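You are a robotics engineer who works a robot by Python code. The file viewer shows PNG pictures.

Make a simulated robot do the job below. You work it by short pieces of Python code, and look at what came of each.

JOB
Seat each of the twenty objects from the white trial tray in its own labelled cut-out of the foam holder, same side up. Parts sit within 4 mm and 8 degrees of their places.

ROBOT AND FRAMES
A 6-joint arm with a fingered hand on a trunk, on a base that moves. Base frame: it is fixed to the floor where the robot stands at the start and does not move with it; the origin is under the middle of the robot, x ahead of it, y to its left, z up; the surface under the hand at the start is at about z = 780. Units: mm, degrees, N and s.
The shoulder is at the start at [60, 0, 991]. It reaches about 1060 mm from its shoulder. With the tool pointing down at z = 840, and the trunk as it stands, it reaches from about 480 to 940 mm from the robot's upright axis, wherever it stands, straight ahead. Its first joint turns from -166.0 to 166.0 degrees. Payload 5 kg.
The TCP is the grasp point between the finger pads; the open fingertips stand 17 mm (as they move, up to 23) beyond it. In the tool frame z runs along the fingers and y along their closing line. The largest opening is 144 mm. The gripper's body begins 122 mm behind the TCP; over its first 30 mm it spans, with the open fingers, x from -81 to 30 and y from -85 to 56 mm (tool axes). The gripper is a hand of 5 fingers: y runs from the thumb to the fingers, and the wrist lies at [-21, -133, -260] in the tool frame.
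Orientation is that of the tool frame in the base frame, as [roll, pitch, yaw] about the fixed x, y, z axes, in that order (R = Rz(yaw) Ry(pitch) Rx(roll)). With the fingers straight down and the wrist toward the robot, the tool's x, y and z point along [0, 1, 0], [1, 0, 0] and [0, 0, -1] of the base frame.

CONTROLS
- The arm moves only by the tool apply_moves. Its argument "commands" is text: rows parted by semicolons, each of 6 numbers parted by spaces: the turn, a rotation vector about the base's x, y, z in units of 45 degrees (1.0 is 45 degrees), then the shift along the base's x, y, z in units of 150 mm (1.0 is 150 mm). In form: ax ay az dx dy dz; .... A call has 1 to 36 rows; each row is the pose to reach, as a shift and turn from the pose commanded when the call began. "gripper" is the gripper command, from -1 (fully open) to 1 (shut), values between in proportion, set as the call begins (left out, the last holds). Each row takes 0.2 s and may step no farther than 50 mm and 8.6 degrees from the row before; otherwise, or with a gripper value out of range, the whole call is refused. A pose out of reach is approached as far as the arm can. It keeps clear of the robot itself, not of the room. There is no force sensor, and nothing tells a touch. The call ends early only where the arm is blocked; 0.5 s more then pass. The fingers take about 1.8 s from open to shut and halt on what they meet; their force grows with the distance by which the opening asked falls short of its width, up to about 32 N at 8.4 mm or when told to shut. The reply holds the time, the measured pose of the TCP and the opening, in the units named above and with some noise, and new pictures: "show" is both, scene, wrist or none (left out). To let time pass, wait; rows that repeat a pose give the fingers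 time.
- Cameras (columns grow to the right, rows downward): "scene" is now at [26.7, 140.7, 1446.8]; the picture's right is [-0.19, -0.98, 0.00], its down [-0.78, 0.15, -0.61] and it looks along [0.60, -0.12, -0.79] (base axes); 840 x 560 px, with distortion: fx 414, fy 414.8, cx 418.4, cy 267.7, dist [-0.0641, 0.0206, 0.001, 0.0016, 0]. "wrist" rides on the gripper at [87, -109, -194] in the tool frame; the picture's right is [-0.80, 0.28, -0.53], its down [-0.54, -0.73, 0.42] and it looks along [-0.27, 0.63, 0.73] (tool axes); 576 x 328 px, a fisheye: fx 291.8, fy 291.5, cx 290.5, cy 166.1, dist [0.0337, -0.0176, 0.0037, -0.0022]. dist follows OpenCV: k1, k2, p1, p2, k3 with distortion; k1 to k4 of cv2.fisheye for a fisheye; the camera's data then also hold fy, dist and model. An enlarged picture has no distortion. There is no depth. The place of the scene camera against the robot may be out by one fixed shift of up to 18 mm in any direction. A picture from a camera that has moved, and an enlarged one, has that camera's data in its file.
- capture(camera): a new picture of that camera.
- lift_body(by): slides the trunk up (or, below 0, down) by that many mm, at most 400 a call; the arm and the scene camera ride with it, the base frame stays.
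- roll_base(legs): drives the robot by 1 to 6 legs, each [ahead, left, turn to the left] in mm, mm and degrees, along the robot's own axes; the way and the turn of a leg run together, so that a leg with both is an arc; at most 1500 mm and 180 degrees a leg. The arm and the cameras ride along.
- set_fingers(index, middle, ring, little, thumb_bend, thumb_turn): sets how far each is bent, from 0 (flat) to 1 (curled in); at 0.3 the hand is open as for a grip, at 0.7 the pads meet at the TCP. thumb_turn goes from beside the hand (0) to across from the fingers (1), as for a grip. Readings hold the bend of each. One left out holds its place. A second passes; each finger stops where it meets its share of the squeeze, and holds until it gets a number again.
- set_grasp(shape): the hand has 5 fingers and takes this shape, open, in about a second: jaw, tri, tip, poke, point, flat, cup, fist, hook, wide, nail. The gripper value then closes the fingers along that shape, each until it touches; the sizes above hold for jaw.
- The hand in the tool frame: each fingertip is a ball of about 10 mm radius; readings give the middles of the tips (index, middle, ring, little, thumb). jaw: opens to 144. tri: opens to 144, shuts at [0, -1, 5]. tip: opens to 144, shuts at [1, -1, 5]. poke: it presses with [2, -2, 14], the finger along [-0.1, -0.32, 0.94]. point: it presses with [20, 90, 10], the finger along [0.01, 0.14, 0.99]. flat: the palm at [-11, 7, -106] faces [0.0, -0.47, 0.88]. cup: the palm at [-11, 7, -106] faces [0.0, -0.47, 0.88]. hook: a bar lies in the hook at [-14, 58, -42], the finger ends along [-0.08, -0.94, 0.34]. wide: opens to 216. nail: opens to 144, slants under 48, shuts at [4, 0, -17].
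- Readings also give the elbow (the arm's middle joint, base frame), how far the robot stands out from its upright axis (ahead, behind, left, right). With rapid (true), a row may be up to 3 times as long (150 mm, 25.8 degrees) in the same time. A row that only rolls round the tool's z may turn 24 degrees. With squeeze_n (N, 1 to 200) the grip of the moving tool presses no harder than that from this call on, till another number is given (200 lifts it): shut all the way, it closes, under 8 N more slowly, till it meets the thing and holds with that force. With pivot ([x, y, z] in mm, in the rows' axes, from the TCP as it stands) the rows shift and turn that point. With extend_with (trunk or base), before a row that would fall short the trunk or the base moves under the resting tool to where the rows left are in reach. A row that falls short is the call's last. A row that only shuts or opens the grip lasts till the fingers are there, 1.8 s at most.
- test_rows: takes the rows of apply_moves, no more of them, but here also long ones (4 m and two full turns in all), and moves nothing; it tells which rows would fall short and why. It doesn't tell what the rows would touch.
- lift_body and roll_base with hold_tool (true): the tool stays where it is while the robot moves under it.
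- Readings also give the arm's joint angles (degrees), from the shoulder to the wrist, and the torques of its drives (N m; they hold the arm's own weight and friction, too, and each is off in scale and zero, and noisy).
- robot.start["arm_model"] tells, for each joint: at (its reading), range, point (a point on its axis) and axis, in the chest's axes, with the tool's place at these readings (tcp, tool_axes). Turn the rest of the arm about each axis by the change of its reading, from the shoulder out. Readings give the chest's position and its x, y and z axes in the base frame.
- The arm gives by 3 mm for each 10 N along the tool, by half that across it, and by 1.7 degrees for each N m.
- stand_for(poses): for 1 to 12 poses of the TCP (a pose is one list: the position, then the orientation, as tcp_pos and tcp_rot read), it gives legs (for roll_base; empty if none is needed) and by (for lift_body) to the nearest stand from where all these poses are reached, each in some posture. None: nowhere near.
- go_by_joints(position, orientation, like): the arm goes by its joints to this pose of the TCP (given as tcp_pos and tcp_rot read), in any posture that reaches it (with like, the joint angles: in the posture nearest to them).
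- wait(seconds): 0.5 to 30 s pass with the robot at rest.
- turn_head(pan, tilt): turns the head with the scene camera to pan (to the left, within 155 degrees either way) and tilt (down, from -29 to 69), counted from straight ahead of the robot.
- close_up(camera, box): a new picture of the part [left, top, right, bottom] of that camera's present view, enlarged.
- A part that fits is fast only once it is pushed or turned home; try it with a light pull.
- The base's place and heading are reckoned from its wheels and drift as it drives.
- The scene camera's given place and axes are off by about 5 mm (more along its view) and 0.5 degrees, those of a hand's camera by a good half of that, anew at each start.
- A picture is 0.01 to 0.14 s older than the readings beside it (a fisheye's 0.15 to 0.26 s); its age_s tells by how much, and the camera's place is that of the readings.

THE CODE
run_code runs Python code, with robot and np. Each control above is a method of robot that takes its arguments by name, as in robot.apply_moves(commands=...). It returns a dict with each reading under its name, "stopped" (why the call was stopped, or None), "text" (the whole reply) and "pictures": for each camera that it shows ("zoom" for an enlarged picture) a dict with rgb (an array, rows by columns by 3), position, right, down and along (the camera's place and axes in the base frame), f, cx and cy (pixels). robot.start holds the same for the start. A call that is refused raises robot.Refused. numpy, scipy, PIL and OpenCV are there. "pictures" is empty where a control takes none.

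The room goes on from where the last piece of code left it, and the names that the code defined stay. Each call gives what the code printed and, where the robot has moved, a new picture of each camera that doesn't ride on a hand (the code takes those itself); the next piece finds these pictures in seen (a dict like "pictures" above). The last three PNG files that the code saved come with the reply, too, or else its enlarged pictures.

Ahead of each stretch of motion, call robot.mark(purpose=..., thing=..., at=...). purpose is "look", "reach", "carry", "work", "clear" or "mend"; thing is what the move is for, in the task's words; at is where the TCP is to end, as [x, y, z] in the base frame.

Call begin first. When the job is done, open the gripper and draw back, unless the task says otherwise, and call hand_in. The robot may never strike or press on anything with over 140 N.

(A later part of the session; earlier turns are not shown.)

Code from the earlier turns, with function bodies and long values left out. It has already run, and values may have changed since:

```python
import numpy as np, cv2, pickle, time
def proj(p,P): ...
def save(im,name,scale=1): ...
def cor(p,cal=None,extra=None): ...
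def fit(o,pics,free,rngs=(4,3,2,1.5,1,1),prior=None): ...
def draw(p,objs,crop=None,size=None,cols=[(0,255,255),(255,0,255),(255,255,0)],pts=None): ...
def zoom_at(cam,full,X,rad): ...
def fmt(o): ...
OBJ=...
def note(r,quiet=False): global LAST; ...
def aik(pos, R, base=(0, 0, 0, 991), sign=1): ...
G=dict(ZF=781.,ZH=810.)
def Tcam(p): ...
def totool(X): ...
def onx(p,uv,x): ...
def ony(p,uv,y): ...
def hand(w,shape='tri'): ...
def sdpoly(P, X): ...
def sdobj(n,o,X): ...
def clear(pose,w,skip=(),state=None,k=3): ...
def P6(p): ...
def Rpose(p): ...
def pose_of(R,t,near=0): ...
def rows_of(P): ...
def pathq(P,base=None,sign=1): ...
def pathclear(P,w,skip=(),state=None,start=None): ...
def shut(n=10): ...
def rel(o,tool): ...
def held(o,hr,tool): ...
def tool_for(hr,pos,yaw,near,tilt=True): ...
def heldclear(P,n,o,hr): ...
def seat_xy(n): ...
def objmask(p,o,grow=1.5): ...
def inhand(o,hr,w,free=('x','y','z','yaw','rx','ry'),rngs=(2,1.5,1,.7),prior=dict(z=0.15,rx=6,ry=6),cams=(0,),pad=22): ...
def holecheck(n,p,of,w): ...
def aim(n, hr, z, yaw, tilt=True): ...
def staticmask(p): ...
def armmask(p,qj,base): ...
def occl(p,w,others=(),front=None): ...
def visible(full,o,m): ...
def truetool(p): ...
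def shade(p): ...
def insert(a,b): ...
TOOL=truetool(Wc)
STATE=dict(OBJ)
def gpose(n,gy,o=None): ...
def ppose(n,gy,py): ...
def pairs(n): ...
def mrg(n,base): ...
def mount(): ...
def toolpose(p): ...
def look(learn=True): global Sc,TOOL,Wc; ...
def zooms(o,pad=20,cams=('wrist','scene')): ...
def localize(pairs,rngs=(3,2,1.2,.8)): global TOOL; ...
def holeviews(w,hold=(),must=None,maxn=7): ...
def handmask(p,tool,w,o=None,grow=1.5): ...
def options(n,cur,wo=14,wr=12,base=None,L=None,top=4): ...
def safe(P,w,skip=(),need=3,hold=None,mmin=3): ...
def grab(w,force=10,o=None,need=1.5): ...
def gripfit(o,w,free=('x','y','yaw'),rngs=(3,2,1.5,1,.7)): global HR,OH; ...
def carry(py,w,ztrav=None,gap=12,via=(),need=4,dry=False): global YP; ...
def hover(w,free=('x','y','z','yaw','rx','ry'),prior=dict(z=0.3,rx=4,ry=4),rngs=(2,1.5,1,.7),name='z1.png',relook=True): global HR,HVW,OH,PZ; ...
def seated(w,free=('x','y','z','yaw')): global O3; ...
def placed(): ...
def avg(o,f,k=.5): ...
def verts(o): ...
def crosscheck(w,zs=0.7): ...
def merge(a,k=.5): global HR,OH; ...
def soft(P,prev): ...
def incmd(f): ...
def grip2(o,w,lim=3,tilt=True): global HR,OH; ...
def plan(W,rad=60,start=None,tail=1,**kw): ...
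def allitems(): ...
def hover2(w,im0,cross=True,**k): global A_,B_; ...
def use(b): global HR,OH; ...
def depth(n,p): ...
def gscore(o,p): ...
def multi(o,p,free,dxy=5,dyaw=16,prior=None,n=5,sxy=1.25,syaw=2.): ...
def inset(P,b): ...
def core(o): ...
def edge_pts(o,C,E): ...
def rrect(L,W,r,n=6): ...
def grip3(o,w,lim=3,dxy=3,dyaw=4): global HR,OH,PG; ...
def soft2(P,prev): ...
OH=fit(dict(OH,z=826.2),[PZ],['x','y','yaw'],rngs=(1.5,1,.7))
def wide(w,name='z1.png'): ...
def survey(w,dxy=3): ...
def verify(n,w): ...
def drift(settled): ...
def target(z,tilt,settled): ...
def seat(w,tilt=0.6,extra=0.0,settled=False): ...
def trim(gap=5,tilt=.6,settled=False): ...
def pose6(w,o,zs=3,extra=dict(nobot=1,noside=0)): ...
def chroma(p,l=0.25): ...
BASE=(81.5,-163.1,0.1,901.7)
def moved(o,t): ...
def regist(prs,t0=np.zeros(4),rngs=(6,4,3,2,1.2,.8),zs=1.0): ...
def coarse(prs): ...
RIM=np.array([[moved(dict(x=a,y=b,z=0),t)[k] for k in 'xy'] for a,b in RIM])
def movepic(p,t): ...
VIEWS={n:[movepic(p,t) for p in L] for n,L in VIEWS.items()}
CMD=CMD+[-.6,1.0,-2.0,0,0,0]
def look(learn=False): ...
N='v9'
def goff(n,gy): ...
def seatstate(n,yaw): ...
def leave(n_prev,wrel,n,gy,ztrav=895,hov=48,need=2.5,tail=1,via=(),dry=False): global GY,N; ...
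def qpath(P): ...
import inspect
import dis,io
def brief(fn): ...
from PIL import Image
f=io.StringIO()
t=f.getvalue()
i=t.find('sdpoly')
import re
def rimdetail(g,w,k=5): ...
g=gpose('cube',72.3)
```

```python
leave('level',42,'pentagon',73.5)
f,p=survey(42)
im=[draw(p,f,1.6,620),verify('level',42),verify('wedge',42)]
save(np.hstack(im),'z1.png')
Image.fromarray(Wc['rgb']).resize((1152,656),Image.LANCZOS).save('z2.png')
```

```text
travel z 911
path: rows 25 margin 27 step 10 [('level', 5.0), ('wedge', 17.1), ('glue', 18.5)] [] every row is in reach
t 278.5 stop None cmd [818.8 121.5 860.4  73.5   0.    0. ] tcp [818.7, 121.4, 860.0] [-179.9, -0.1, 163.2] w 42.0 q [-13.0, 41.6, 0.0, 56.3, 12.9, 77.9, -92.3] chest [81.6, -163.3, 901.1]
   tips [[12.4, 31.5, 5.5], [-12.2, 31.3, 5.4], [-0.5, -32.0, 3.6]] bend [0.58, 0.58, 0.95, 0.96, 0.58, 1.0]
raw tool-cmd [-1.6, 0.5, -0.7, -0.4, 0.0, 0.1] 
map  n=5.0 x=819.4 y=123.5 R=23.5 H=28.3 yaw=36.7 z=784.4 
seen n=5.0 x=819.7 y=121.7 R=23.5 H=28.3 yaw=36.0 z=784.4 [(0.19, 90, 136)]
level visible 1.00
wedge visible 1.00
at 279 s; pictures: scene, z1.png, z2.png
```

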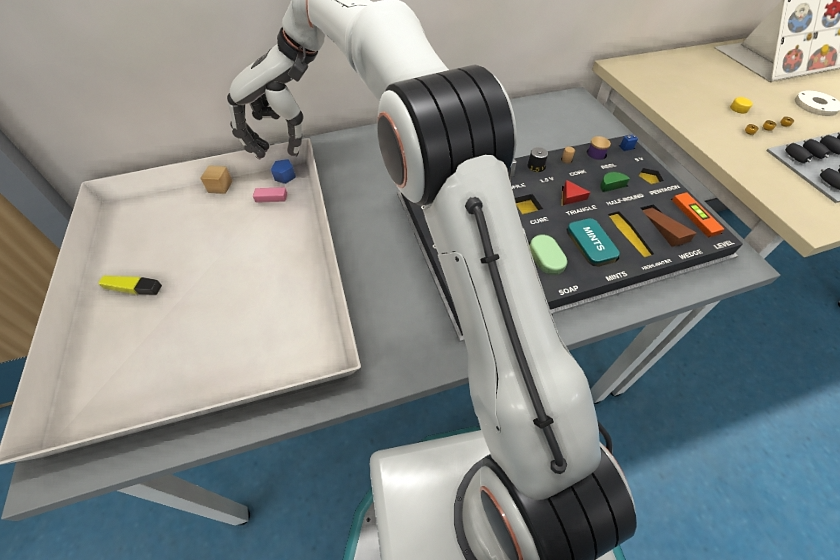

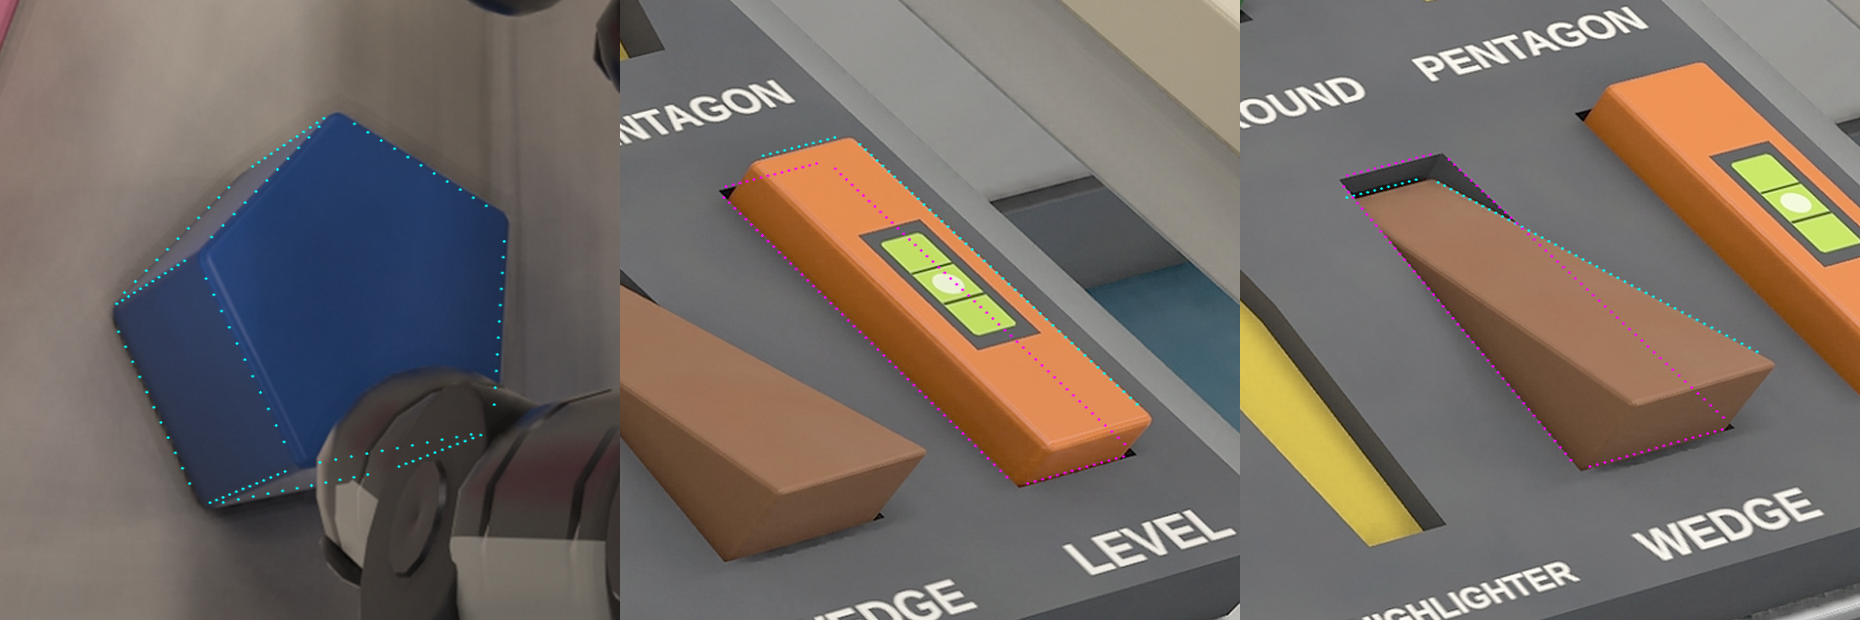

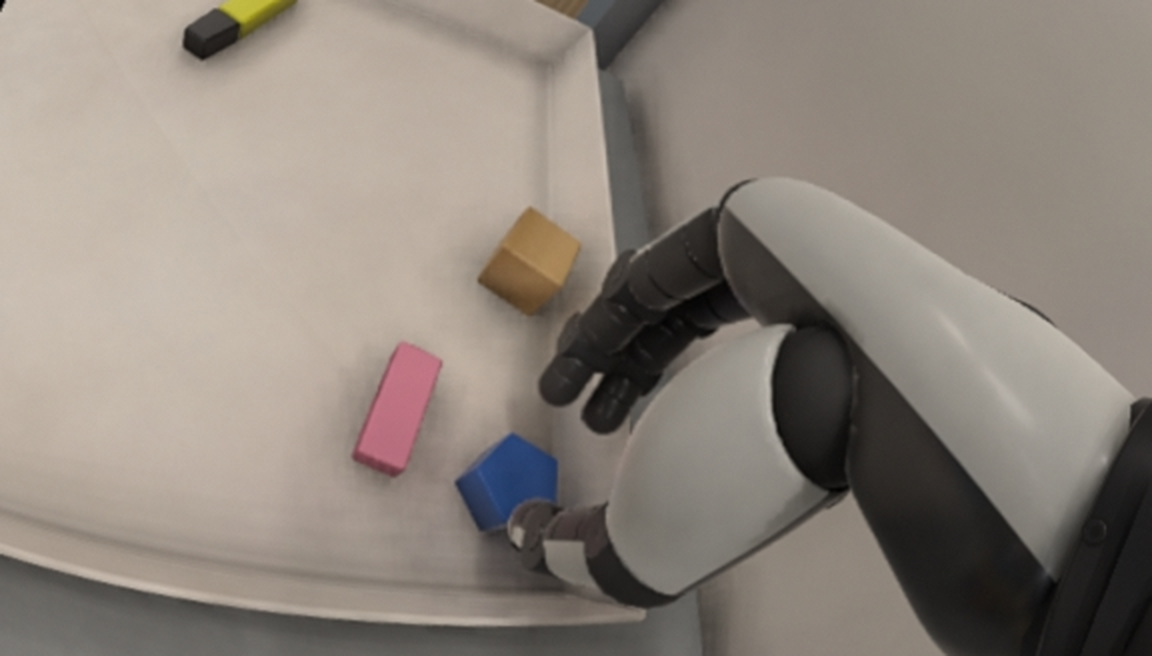

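```python
print(len(VIEWS['pentagon']),[v['cam'] for v in VIEWS['pentagon']])
f2=fit(f,[p],['x','y','yaw','R','H'],rngs=(2.5,2,1.5,1,.7)); print(fmt(f2))
f3=fit(dict(f,x=f['x']-.8,y=f['y']-.8),[p],['x','y','yaw','R'],rngs=(2,1.5,1,.7)); print(fmt(f3))
ps=zooms(OBJ['pentagon'],20,('scene',))[0]; ps['mask']=occl(ps,42,front=OBJ['pentagon'])
fs=fit(OBJ['pentagon'],[ps],['x','y','yaw'],rngs=(2,1.5,1,.7)); print('scene',fmt(fs))
save(np.hstack([draw(shade(p),f2,1.6,640),draw(shade(p),f3,1.6,640),draw(shade(ps),fs,1.6,640)]),'z1.png')
```

```text
3 ['scene', 'scene', 'wrist']
n=5.0 x=820.0 y=121.7 R=23.9 H=28.3 yaw=36.0 z=784.4 [(0.08, 108, 144)]
n=5.0 x=820.0 y=121.7 R=23.9 H=28.3 yaw=36.0 z=784.4 [(0.08, 109, 144)]
scene n=5.0 x=819.0 y=123.4 R=23.5 H=28.3 yaw=35.6 z=784.4 [(0.15, 111, 113)]
at 279 s; pictures: z1.png
```

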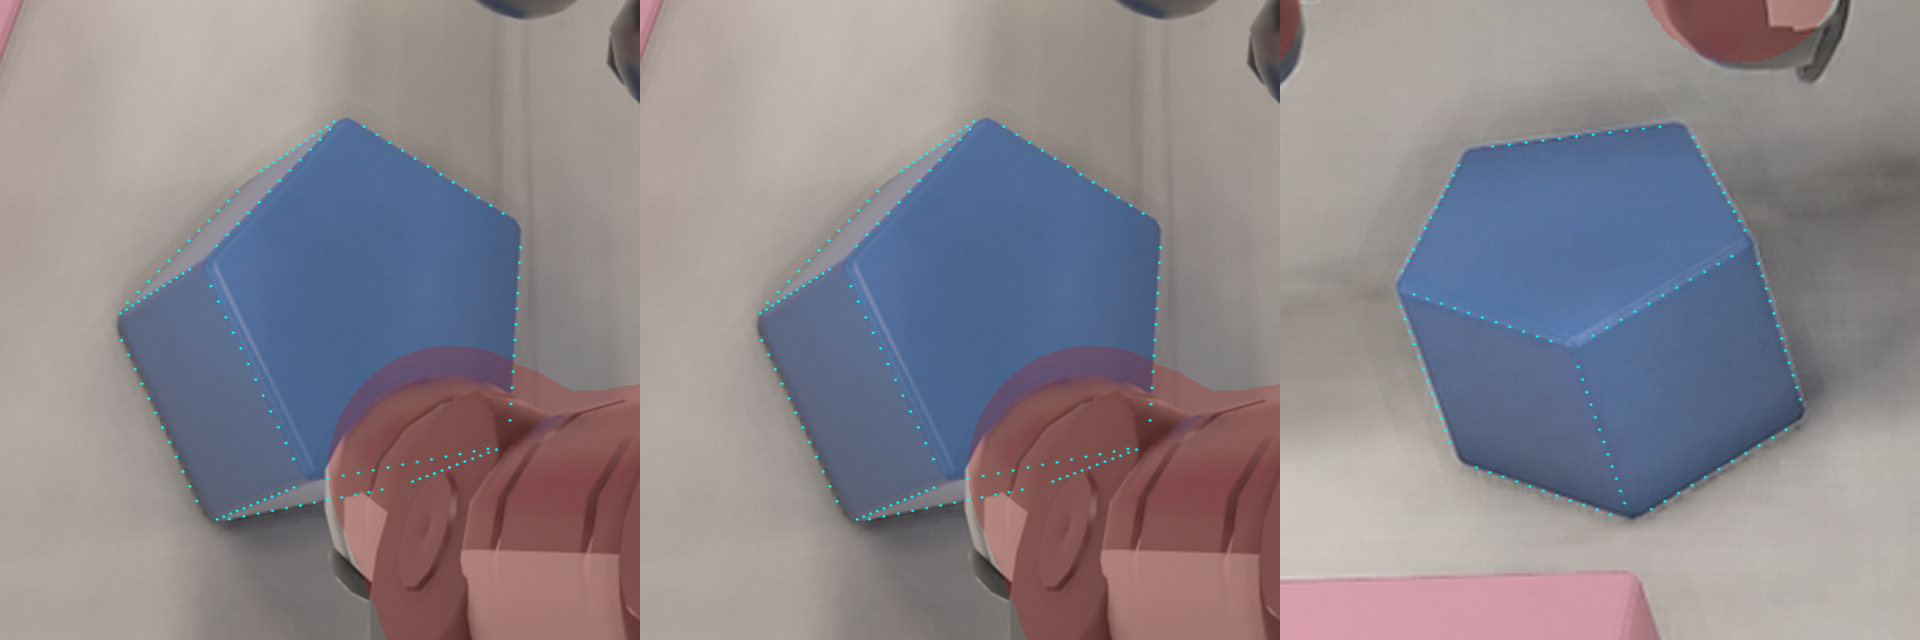

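```python
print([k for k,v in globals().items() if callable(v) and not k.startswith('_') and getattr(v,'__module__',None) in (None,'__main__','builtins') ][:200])
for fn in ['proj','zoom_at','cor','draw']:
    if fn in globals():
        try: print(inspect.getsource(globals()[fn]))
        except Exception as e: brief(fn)
print(TOOL-CMD)
```

```text
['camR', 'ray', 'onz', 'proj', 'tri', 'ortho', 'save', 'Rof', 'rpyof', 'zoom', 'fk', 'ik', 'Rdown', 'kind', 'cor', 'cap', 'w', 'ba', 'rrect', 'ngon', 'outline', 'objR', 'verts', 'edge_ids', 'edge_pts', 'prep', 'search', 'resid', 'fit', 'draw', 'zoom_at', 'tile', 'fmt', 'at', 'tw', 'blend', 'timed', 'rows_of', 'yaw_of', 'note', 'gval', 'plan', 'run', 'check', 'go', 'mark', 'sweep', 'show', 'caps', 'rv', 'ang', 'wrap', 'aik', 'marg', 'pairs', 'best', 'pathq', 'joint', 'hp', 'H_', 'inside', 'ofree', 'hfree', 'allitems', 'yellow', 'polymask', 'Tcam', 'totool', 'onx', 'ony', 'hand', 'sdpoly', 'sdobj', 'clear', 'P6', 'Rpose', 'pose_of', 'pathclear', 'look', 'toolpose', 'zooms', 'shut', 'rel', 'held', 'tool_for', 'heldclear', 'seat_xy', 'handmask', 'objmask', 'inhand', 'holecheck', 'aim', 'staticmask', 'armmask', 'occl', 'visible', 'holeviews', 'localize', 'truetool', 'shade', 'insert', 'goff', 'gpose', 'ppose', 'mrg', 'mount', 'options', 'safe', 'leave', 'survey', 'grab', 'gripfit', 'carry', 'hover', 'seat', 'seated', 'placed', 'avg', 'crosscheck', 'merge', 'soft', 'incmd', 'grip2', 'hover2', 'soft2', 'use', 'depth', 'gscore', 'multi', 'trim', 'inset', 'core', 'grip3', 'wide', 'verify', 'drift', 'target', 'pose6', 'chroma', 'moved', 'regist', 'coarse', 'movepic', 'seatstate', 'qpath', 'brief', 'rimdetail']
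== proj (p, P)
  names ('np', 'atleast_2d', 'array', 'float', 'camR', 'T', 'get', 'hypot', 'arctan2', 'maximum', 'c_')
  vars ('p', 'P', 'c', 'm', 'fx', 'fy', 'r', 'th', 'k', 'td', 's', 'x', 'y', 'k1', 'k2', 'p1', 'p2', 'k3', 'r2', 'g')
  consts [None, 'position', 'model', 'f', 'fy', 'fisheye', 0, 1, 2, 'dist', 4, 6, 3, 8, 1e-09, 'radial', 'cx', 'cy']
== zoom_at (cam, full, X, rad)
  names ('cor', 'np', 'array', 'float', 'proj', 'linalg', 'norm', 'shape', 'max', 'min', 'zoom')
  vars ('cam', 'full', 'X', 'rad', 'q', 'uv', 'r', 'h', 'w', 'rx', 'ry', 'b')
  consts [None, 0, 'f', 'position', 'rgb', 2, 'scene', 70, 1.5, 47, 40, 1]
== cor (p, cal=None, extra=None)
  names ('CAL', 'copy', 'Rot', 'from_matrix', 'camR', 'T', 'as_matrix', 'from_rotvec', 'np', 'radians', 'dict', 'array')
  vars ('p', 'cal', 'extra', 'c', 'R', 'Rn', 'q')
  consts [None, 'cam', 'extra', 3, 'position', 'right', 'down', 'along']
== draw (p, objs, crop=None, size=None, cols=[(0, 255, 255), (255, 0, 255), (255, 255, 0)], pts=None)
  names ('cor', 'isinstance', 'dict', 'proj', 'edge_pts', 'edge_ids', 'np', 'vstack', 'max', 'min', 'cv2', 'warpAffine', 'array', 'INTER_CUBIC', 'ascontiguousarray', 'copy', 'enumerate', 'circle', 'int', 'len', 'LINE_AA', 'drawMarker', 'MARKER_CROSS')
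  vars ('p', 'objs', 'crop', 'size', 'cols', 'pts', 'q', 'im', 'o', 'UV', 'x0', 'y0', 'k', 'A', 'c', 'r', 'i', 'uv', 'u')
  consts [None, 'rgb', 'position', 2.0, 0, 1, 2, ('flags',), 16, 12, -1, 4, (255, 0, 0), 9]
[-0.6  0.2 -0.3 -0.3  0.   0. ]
at 279 s; pictures: none, as the robot has not moved
```

```python
import cv2
def rimpts(z,ins,n=120):
    out=[]
    c=RIM.mean(0)
    for a,b in zip(RIM,np.roll(RIM,-1,0)):
        e=(b-a)/np.linalg.norm(b-a); nrm=np.array([-e[1],e[0]]); 
        if nrm@(c-a)<0: nrm=-nrm
        for t in np.linspace(0,1,n): out.append([*(a+(b-a)*t+nrm*ins),z])
    return np.array(out)
def over(p,sets,size=900):
    q=cor(p); k=size/p['rgb'].shape[0]; im=cv2.resize(p['rgb'],None,fx=k,fy=k,interpolation=cv2.INTER_CUBIC).copy()
    for X,c in sets:
        for u in proj(q,X):
            if np.all(np.isfinite(u)) and abs(u).max()<5000: cv2.circle(im,(int((u[0]+.5)*k),int((u[1]+.5)*k)),2,c,-1)
    return im
sets=[(rimpts(G['ZF']+45,0),(255,0,0)),(rimpts(G['ZF'],15),(0,160,0))]
zw=zoom_at('wrist',Wc,[835,230,815],110); zs=zoom_at('scene',Sc,[835,190,815],130)
a=over(zw,sets,620); b=over(zs,sets,620)
save(np.hstack([a,b]),'z1.png'); print(a.shape,b.shape)
```

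```text
(620, 620, 3) (620, 923, 3)
at 279 s; pictures: z1.png
```

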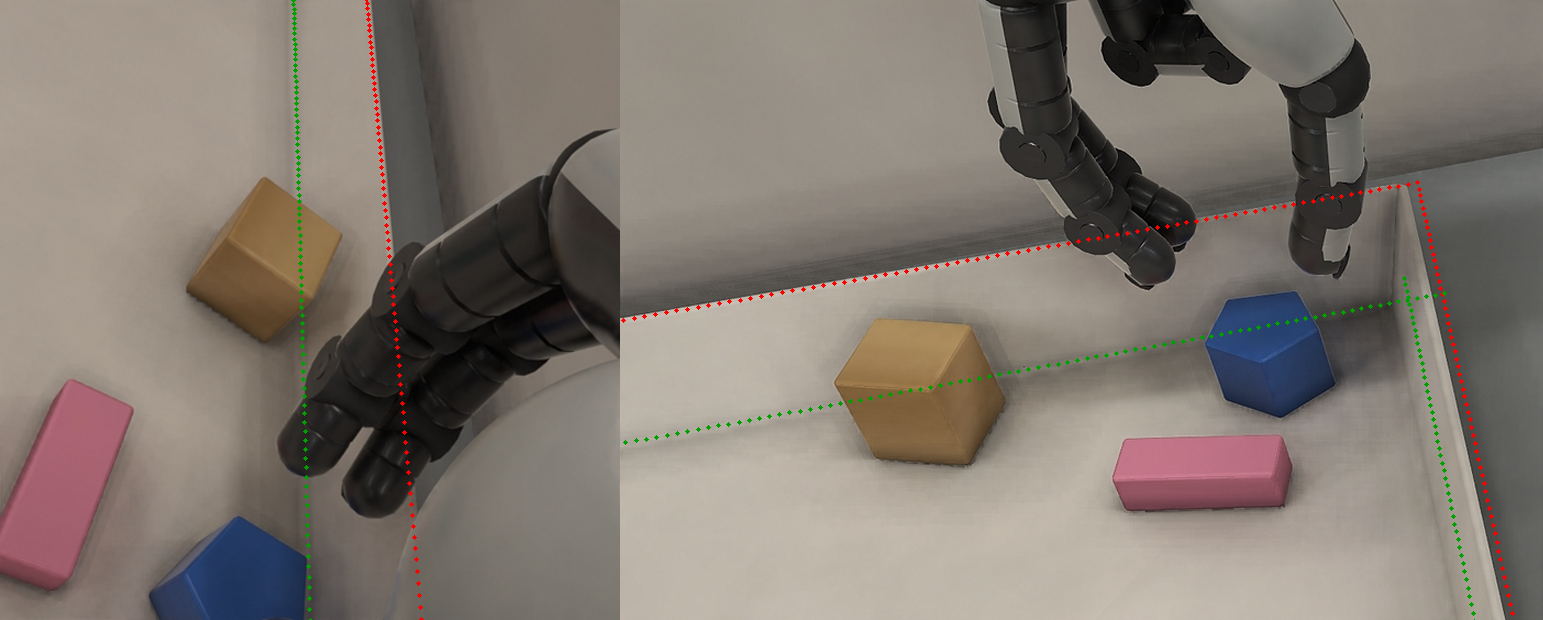

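```python
OBJ['pentagon']['R']=23.9; GY=73.0
o=avg(OBJ[N],incmd(f2),.65); print(fmt(o), gpose(N,GY,o))
grab(54,9,o)
im0=grip3(o,43,dyaw=6)
```

```text
n=5.0 x=820.2 y=122.2 R=23.9 H=28.3 yaw=36.3 z=784.4  [819.5 120.1 812.4  73.    0.    0. ]
path: rows 4 margin 36 step 3 [('rim', 1.9), ('wall', 35.1), ('eraser', 35.5)] [] every row is in reach
own clearance [('rim', 1.9), ('pentagon', 4.7), ('wall', 35.1)]
t 280.9 stop None cmd [819.5 120.1 812.4  73.    0.    0. ] tcp [819.9, 120.2, 810.5] [-179.9, -0.1, 162.7] w 39.5 q [-12.9, 42.7, 0.0, 61.4, 16.7, 71.5, -93.6] chest [81.6, -163.3, 901.1]
   tips [[12.8, 30.2, 5.8], [-12.5, 29.3, 4.9], [0.2, -31.1, 3.6]] bend [0.59, 0.6, 0.98, 0.99, 0.59, 1.0]
raw tool-cmd [1.1, -0.2, -1.1, -0.3, -0.1, 0.1] 
in grip n=5.0 x=820.6 y=121.7 R=23.9 H=28.3 yaw=34.6 z=784.4 [(0.17, 101, 144)] tool frame [-0.2  1.8 27.5] yaw in tool -38.2
at 281 s; pictures: scene, z1.png
```

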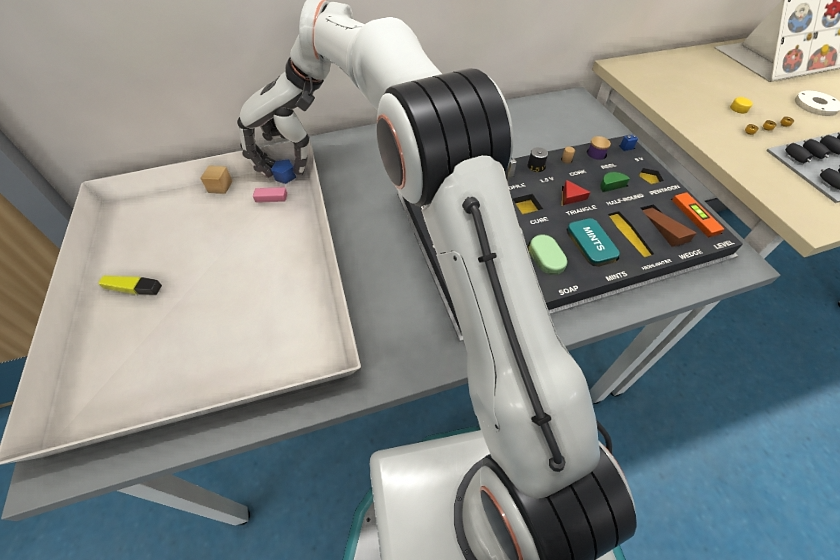

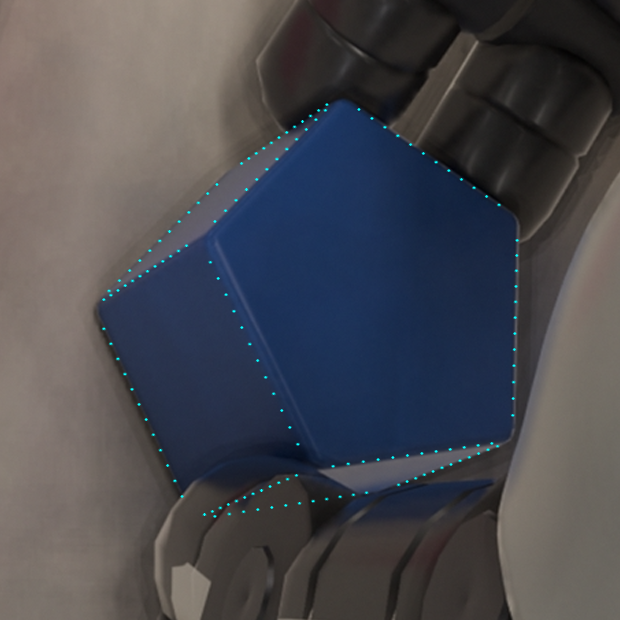

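```python
for py in (45,-27,-99):
    pp=ppose(N,GY,py); print(py,np.round(pp,1),clear(pp,55,[N]))
    try: carry(py,43,ztrav=885,need=6,dry=True)
    except Exception as e: print('   X',repr(e)[:300])
```

```text
45 [ 643.7 -605.7  830.5   45.     0.     0. ] [('spool', 24.9), ('level', 25.6), ('v9', 28.7)]
path: rows 28 margin 25 step 9 [('rim', 4.5), ('half', 35.0), ('wall', 35.1)] [('rim', 15.8), ('eraser', 29.7), ('glue', 31.8)] every row is in reach
   X AssertionError('path check')
-27 [ 643.3 -603.2  830.5  -27.     0.     0. ] [('v9', 24.2), ('level', 28.7), ('half', 36.7)]
path: rows 28 margin 27 step 9 [('rim', 4.5), ('v9', 33.7), ('wall', 35.1)] [('rim', 15.8), ('eraser', 29.7), ('glue', 35.0)] every row is in reach
   X AssertionError('path check')
-99 [ 645.5 -602.   830.5  -99.     0.     0. ] [('half', 16.0), ('level', 36.1), ('spool', 50.8)]
path: rows 33 margin 28 step 10 [('rim', 4.6), ('glue', 29.3), ('half', 30.4)] [('rim', 15.8), ('eraser', 29.7), ('glue', 34.6)] every row is in reach
   X AssertionError('path check')
at 281 s; pictures: scene
```

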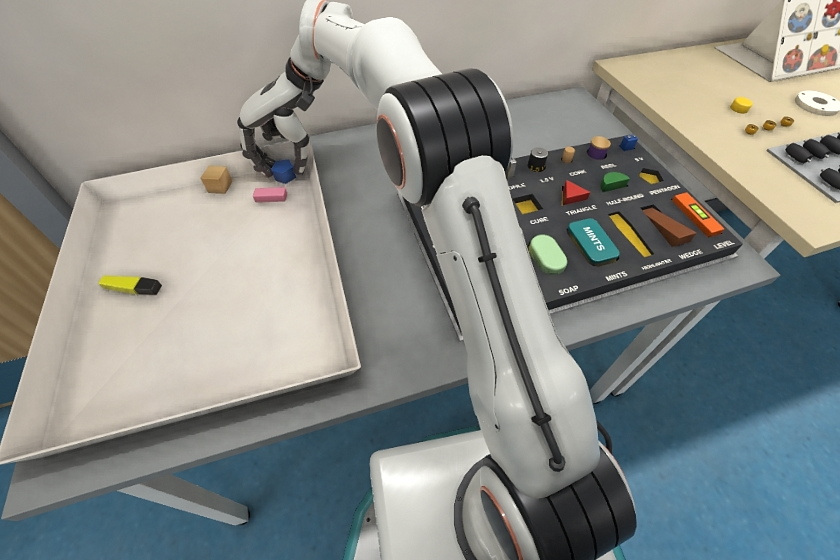

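```python
carry(45,43,ztrav=875,need=3)
hover2(43,im0,prior=dict(z=.2,rx=2,ry=2))
```

```text
path: rows 27 margin 26 step 8 [('rim', 4.6), ('half', 35.0), ('wall', 35.1)] [('rim', 15.8), ('dbat', 25.2), ('profile', 25.6)] every row is in reach
t 287.3 stop None cmd [ 643.8 -605.3  853.    45.     0.     0. ] tcp [643.6, -605.0, 853.3] [-180.0, 0.0, 134.8] w 38.2 q [52.3, 45.8, 0.0, 50.5, 1.9, 108.4, -134.3] chest [82.0, -166.0, 901.6]
   tips [[13.1, 28.4, 5.3], [-12.6, 29.2, 6.1], [0.2, -31.1, 3.6]] bend [0.59, 0.59, 1.0, 1.0, 0.59, 1.0]
raw tool-cmd [-0.9, 0.1, 0.2, -0.2, 0.0, -0.0] 
['pentagon', 'hl', 'cube']
located tool-cmd [0.03, 1.12, -1.09, -0.08, 0.09, 0.04] [(0.05, 26), (0.02, 114), (0.05, 76)]
pred n=5.0 x=645.2 y=-603.0 R=23.9 H=28.3 yaw=6.8 z=824.4 rx=0.1 ry=-0.1 
fit  n=5.0 x=645.3 y=-603.5 R=23.9 H=28.3 yaw=7.8 z=824.4 rx=0.3 ry=0.6 [(0.09, 107, 144)]
off seat [0.2 0.6] yaw 1.0 gap 10.9
scene sees 0.80
scene frame [-0.06, -0.13, -0.02, 0.01, -0.01, -0.02] 2 scene alone: off seat [1.25, -1.09] [(0.15, 97, 120)] | both [-0.48, 0.54] dz 1.5 [(0.14, 102, 144), (0.14, 92, 120)]
at 287 s; pictures: scene, z1.png
```

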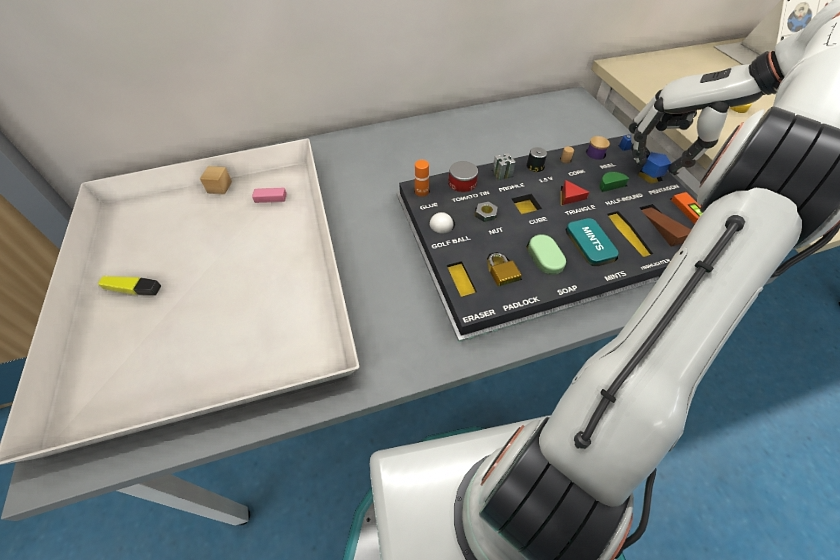

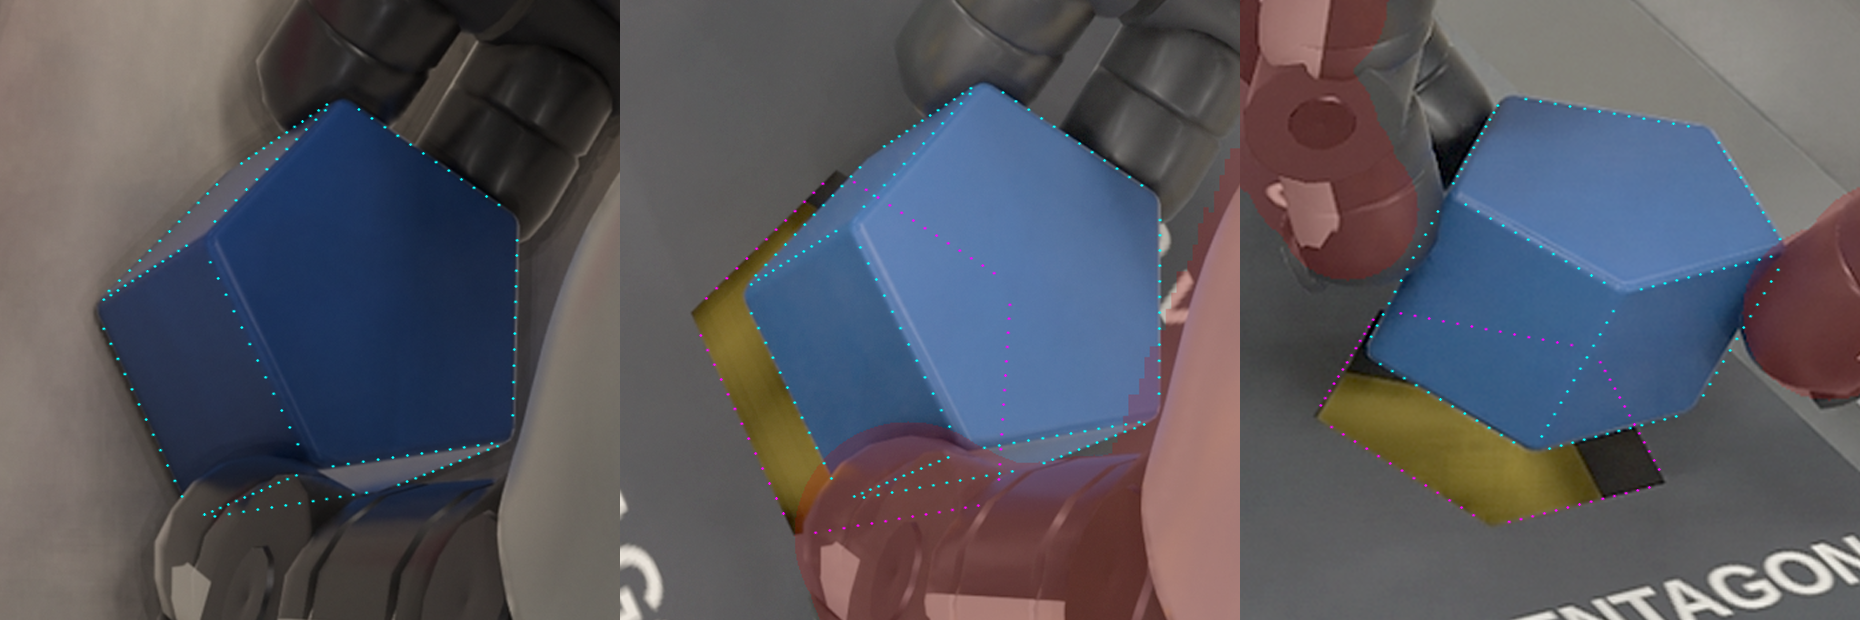

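```python
use(dict(OH,x=(OH['x']+2*B_['x'])/3,y=(OH['y']+2*B_['y'])/3,z=OH['z']+1.0))
seat(43); ok,im=seated(43); print(ok); wide(43)
```

```text
shift [ 0.1 -0.7 -8.5 -1.  -0.1 -0.4] to fall 3.2 [('level', 26.2), ('spool', 26.3), ('v9', 28.1)]
t 288.6 stop None cmd [ 643.9 -606.   831.5   44.    -0.1   -0.4] tcp [642.8, -604.2, 831.6] [179.7, 0.3, 133.8] w 38.2 q [52.4, 45.3, 0.0, 54.2, 4.6, 103.7, -133.6] chest [81.9, -166.0, 901.7]
   tips [[13.1, 28.4, 5.3], [-12.6, 29.2, 6.1], [0.2, -31.1, 3.6]] bend [0.59, 0.59, 1.0, 1.0, 0.59, 1.0]
raw tool-cmd [-0.4, 0.4, 0.4, -0.2, 0.2, -0.1] 
located tool-cmd [-0.06, 0.77, 2.56, -0.12, -0.14, -0.06] [(0.32, 1), (0.09, 114), (0.06, 76)]
pred n=5.0 x=645.1 y=-604.8 R=23.9 H=28.3 yaw=6.8 z=807.6 rx=-0.1 ry=0.2 nobot=1.0 noside=1.0 
fit  n=5.0 x=644.9 y=-604.9 R=23.9 H=28.3 yaw=7.5 z=807.6 rx=-0.1 ry=0.2 nobot=1.0 noside=1.0 [(0.03, 53, 60)]
below foam top 5.9 of 12.25 off seat [-0.2 -0.8]
True
at 289 s; pictures: scene, z1.png
```

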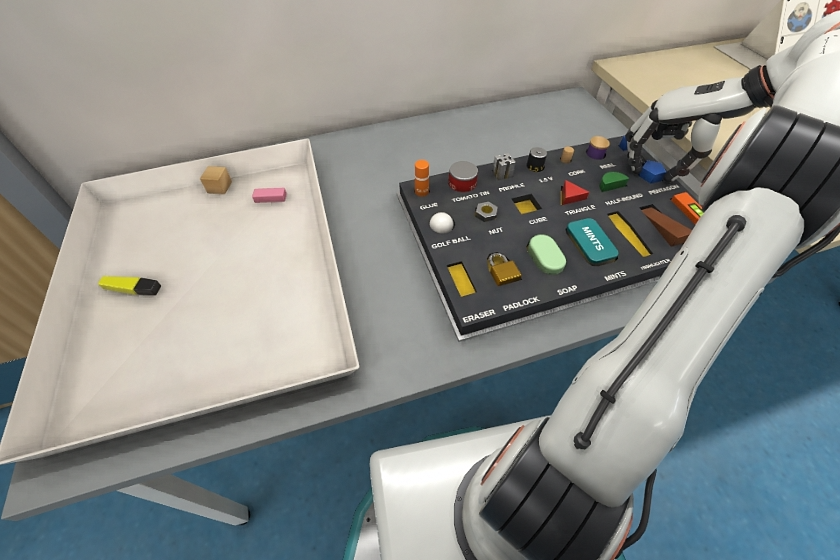

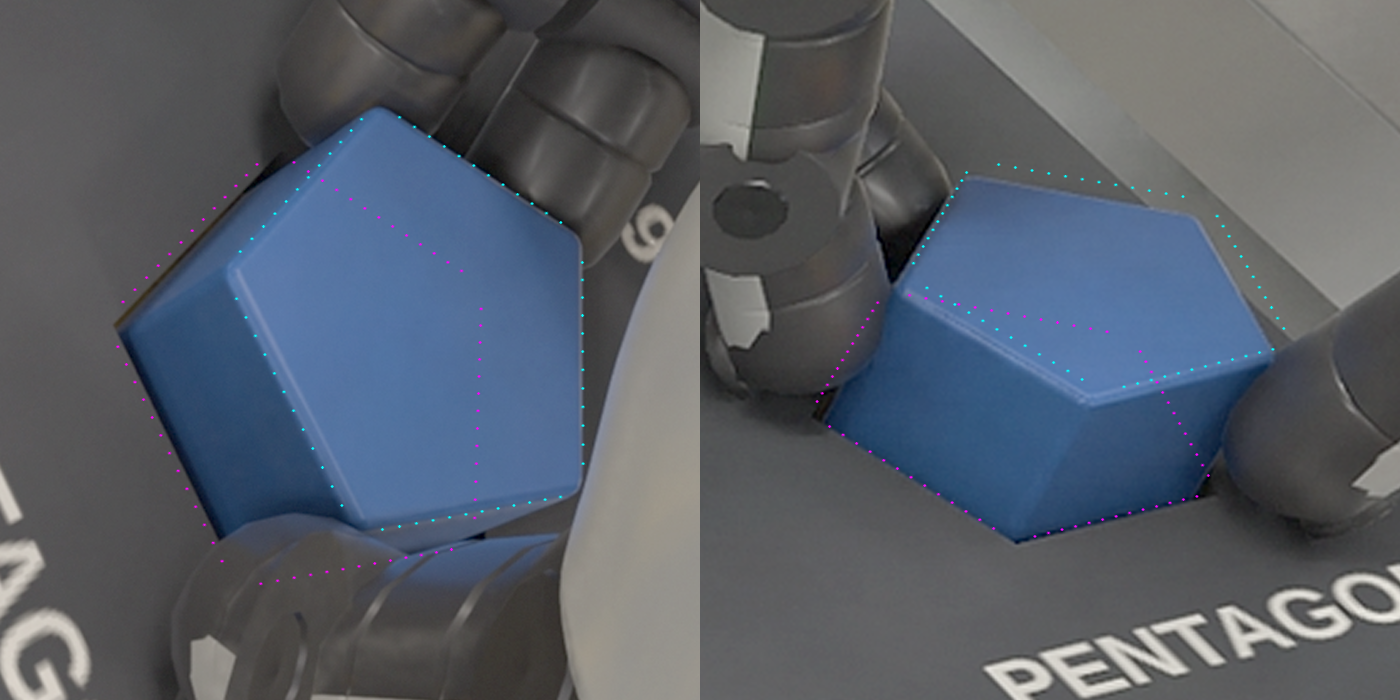

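```python
placed()
g=gpose('eraser',-9.1); print(g,clear(g,40,['eraser'])); pp=ppose('eraser',-9.1,-83.2); print(pp,clear(pp,38,['eraser']))
leave('pentagon',54,'eraser',-9.1)
f,p=survey(54)
save(np.hstack([draw(p,f,1.4,620),verify('pentagon',54)]),'z1.png')
```

```text
[758.6 150.6 802.4  -9.1   0.    0. ] [('rim', 33.3), ('cube', 67.5), ('wall', 111.1)]
[ 472.6 -166.5  830.5  -83.2    0.     0. ] [('padlock', 1.7), ('soap', 60.7), ('ball', 80.4)]
travel z 911
path: rows 23 margin 28 step 15 [('pentagon', 4.7), ('glue', 18.5), ('level', 27.7)] [] every row is in reach
t 295.9 stop None cmd [758.6 150.6 850.4  -9.1   0.    0. ] tcp [757.7, 148.8, 851.3] [-179.9, 0.2, 80.9] w 54.0 q [-33.1, 23.2, 0.0, 86.1, -48.1, 54.6, 45.8] chest [80.2, -162.6, 901.6]
   tips [[11.6, 37.0, 6.0], [-11.6, 37.0, 4.6], [0.6, -38.1, 4.0]] bend [0.55, 0.55, 0.95, 0.96, 0.55, 1.0]
raw tool-cmd [-0.0, -2.6, 0.1, -0.0, -0.0, 0.1] 
map  x=758.6 y=150.6 L=61.5 W=23.9 H=17.2 yaw=80.9 z=784.4 sil=1.0 b=0.4 
seen x=760.0 y=149.6 L=61.5 W=23.9 H=17.2 yaw=80.9 z=784.4 sil=1.0 b=0.4 [(0.05, 68, 86)]
pentagon visible 1.00
at 296 s; pictures: scene, z1.png
```

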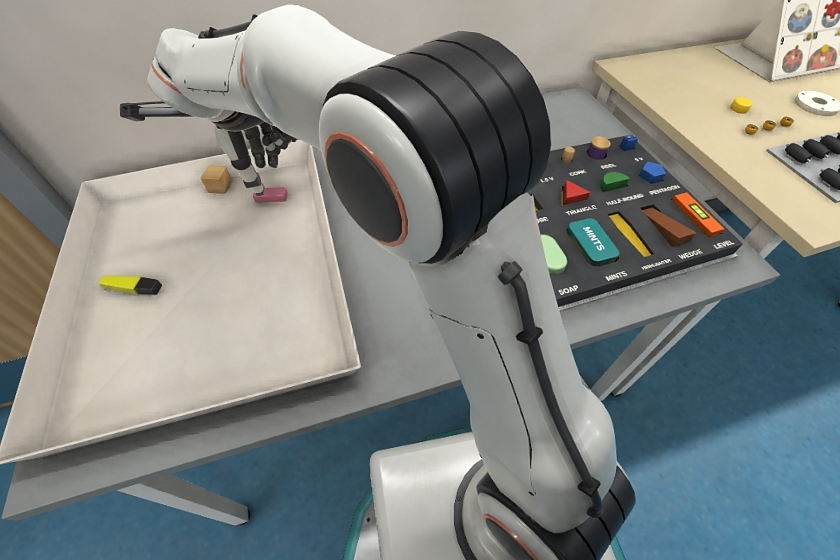

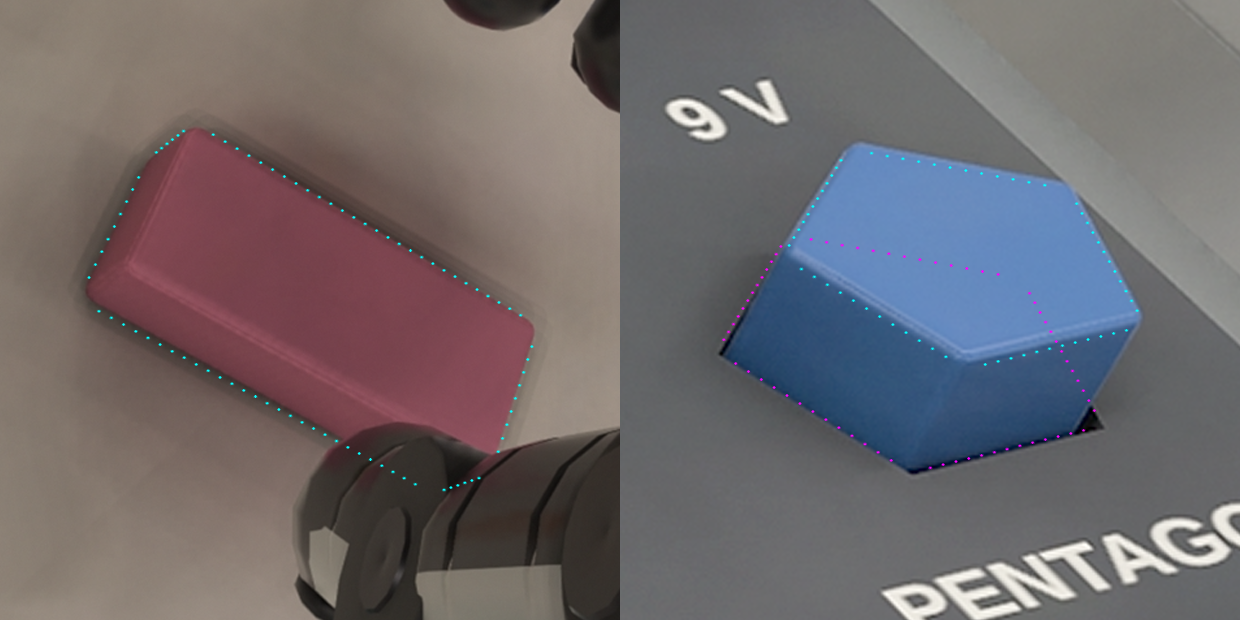

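```python
f2=fit(f,[p],['x','y','yaw','L','W'],rngs=(1.5,1,.7)); print(fmt(f2))
V=VIEWS['eraser']; print([v['cam'] for v in V])
for py in (-83.2,96.8):
    pp=ppose('eraser',-9.1,py); q=aik(pp[:3],Rpose(pp),BASE)
    print(py,q if q is None else np.round(q,1),[(w,clear(pp,w,['eraser'],k=2)) for w in (23,30,34)])
print(STATE['padlock'])
S=hand(32); pp=ppose('eraser',-9.1,-83.2); X=(Rpose(pp)@S[:,:3].T).T+pp[:3]; d=sdobj(STATE['padlock'],X)-S[:,3]
for i in np.argsort(d)[:4]: print(np.round(S[i],1),np.round(X[i],1),round(d[i],1))
save(np.hstack([draw(shade(p),f2,1.3,620)]),'z1.png')
```

```text
x=760.4 y=149.6 L=61.1 W=23.0 H=17.2 yaw=80.9 z=784.4 sil=1.0 b=0.4 [(0.01, 69, 86)]
['scene', 'wrist', 'wrist']
-83.2 [-23.3 -15.6   0.  134.3 -63.5  91.4  93.1] [(23, [('padlock', 3.3), ('soap', 62.6)]), (30, [('padlock', 2.5), ('soap', 61.7)]), (34, [('padlock', 2.3), ('soap', 61.2)])]
96.8 [  19.9   -3.9    0.   123.3    3.5   97.1 -157.4] [(23, [('padlock', 14.4), ('ball', 74.9)]), (30, [('padlock', 11.7), ('ball', 74.9)]), (34, [('padlock', 10.1), ('ball', 74.9)])]
{'t': 'box', 'x': np.float64(466.24945395964744), 'y': np.float64(-237.80392711697857), 'L': 33.351247111728036, 'W': 39.420941994594294, 'H': 19.094495586876278, 'yaw': np.float64(6.8360992096427475), 'z': np.float64(804.4860106555146), 'sil': 1, 'b': 2.103450930088853, 'rx': 0, 'ry': 0}
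Traceback (most recent call last):
  File "code114", line 8, in <module>
    S=hand(32); pp=ppose('eraser',-9.1,-83.2); X=(Rpose(pp)@S[:,:3].T).T+pp[:3]; d=sdobj(STATE['padlock'],X)-S[:,3]
                                                                                   ~~~~~^^^^^^^^^^^^^^^^^^^^
TypeError: sdobj() missing 1 required positional argument: 'X'
at 296 s; pictures: none, as the robot has not moved
```

```python
print([j['range'] for j in robot.start['arm_model']['joints']] if isinstance(robot.start['arm_model'],dict) and 'joints' in robot.start['arm_model'] else robot.start['arm_model'])
OBJ['eraser'].update(W=23.0,L=61.2)
o=avg(OBJ[N],incmd(f2),.6); print(fmt(o),TOOL-CMD)
grab(40,9,o)
im0=grip3(o,23,dyaw=4)
for py in (96.8,-83.2):
    try: carry(py,23,ztrav=862,need=3,dry=True)
    except Exception as e: print('   X',repr(e)[:300])
```

```text
{'at': [-44.84, -12.75, 0.0, 107.85, -48.83, 70.87, 34.39], 'range': [[-164.0, 164.0], [-84.0, 118.0], [0.0, 0.0], [2.0, 147.0], [-164.0, 164.0], [-164.0, 164.0], [-172.0, 172.0]], 'point': [[59.8, -0.8, -171.4], [59.7, -0.9, 0.3], [43.1, -17.6, 103.7], [31.3, -29.4, 353.9], [126.5, 65.2, 381.3], [323.5, 261.2, 356.8], [365.7, 261.2, 300.9]], 'axis': [[0.0003, 0.001, -1.0], [-0.7051, 0.7091, 0.0005], [0.0, 0.0, 0.0], [-0.7051, 0.7091, 0.0005], [0.7063, 0.7024, -0.0879], [-0.0896, 0.7153, -0.693], [0.6019, 0.0009, -0.7986]], 'slides': [False, False, False, False, False, False, False], 'tcp': [456.9, 282.8, 96.6], 'tool_axes': [[-0.0001, 1.0, 0.0011], [1.0, 0.0001, 0.0001], [0.0001, 0.0011, -1.0]]}
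x=759.7 y=150.6 L=61.2 W=23.0 H=17.2 yaw=80.9 z=784.4 sil=1.0 b=0.4  [-0.  -1.   0.1 -0.  -0.   0.1]
path: rows 4 margin 35 step 3 [('rim', 32.3), ('cube', 67.3), ('wall', 110.0)] [] every row is in reach
own clearance [('eraser', 8.0), ('rim', 32.3), ('wall', 110.0)]
t 298.8 stop None cmd [759.7 150.6 802.4  -9.1   0.    0. ] tcp [759.8, 150.0, 802.3] [-179.9, 0.2, 80.9] w 21.1 q [-33.1, 25.7, 0.0, 89.5, -49.9, 48.9, 52.3] chest [80.3, -162.6, 901.6]
   tips [[11.6, 16.8, 5.9], [-12.1, 18.9, 5.5], [-0.2, -22.9, 4.2]] bend [0.66, 0.65, 0.98, 0.99, 0.63, 1.0]
raw tool-cmd [-1.2, -1.1, -1.1, -0.1, -0.2, 0.1] 
in grip x=756.3 y=151.6 L=61.2 W=23.0 H=17.2 yaw=82.7 z=784.4 sil=1.0 b=0.4 [(0.1, 45, 86)] tool frame [ 0.9 -3.1 17.6] yaw in tool 91.8
path: rows 23 margin 17 step 20 [('padlock', 24.2), ('rim', 32.5), ('cube', 67.6)] [('rim', 32.5), ('padlock', 38.9), ('ball', 55.6)] every row is in reach
path: rows 20 margin 14 step 7 [('padlock', 13.4), ('rim', 32.6), ('ball', 55.0)] [('rim', 32.6), ('padlock', 38.9), ('ball', 61.2)] every row is in reach
at 299 s; pictures: scene, z1.png
```

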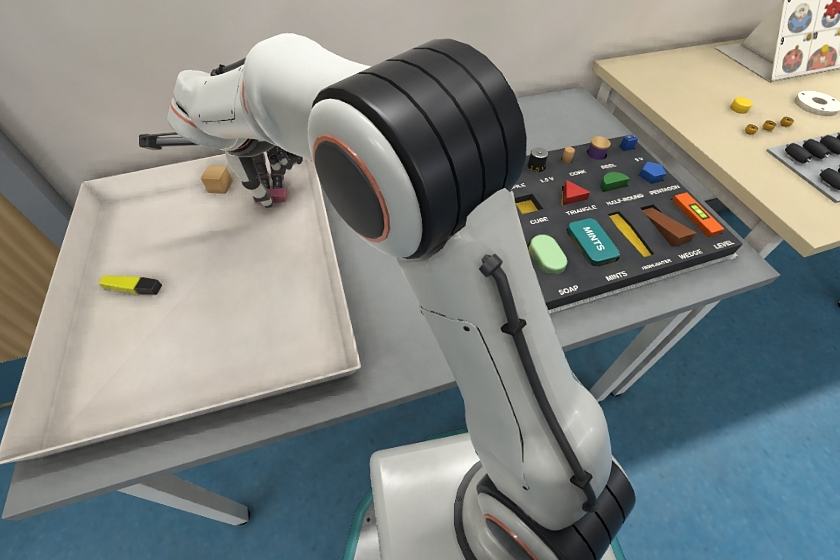

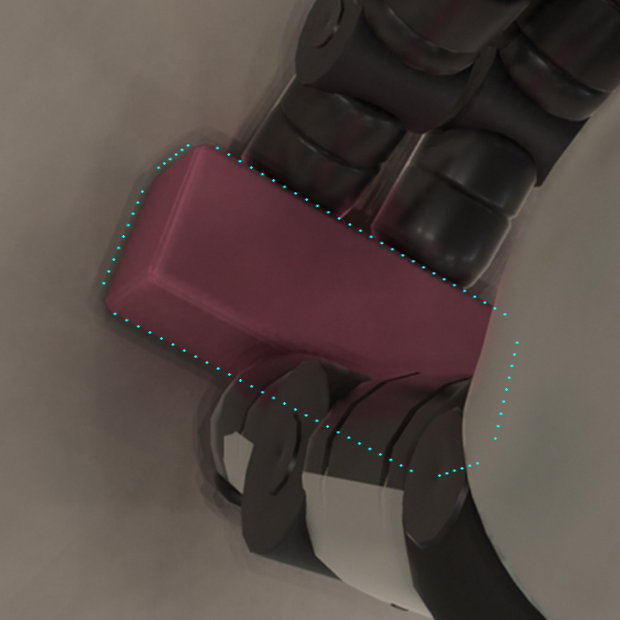

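```python
carry(96.8,23,ztrav=856,need=8)
hover2(23,im0,prior=dict(z=.2,rx=2,ry=2))
```

```text
path: rows 22 margin 17 step 22 [('padlock', 24.2), ('rim', 26.5), ('cube', 67.7)] [('rim', 26.5), ('padlock', 38.9), ('ball', 51.8)] every row is in reach
t 304.3 stop None cmd [ 473.2 -163.3  843.1   94.9    0.     0. ] tcp [474.1, -162.3, 843.4] [-179.8, -0.1, -175.5] w 18.8 q [19.4, -5.5, 0.0, 122.8, 3.8, 97.7, -154.5] chest [80.6, -163.9, 901.2]
   tips [[11.6, 16.8, 5.9], [-12.1, 18.9, 5.5], [0.9, -23.4, 4.2]] bend [0.66, 0.66, 1.0, 1.0, 0.64, 1.0]
raw tool-cmd [-1.1, 1.5, -0.2, -0.5, -0.2, 0.1] 
['eraser']
located tool-cmd [-1.08, 1.67, 0.58, -0.35, -0.11, 0.08] [(0.03, 25)]
pred x=471.4 y=-164.8 L=61.2 W=23.0 H=17.2 yaw=186.4 z=826.1 sil=1.0 b=0.4 rx=-0.1 ry=0.2 
fit  x=472.1 y=-165.3 L=61.2 W=23.0 H=17.2 yaw=186.7 z=826.1 sil=1.0 b=0.4 rx=-0.0 ry=0.3 [(0.03, 47, 86)]
off seat [-0.5  1.2] yaw -0.1 gap 12.6
scene sees 1.00
scene frame [-0.0, -0.15, 0.01, 0.02, -0.0, -0.0] 1 scene alone: off seat [-0.79, 2.31] [(0.12, 66, 86)] | both [-0.14, 1.92] dz -1.1 [(0.12, 46, 86), (0.09, 67, 86)]
at 304 s; pictures: scene, z1.png
```

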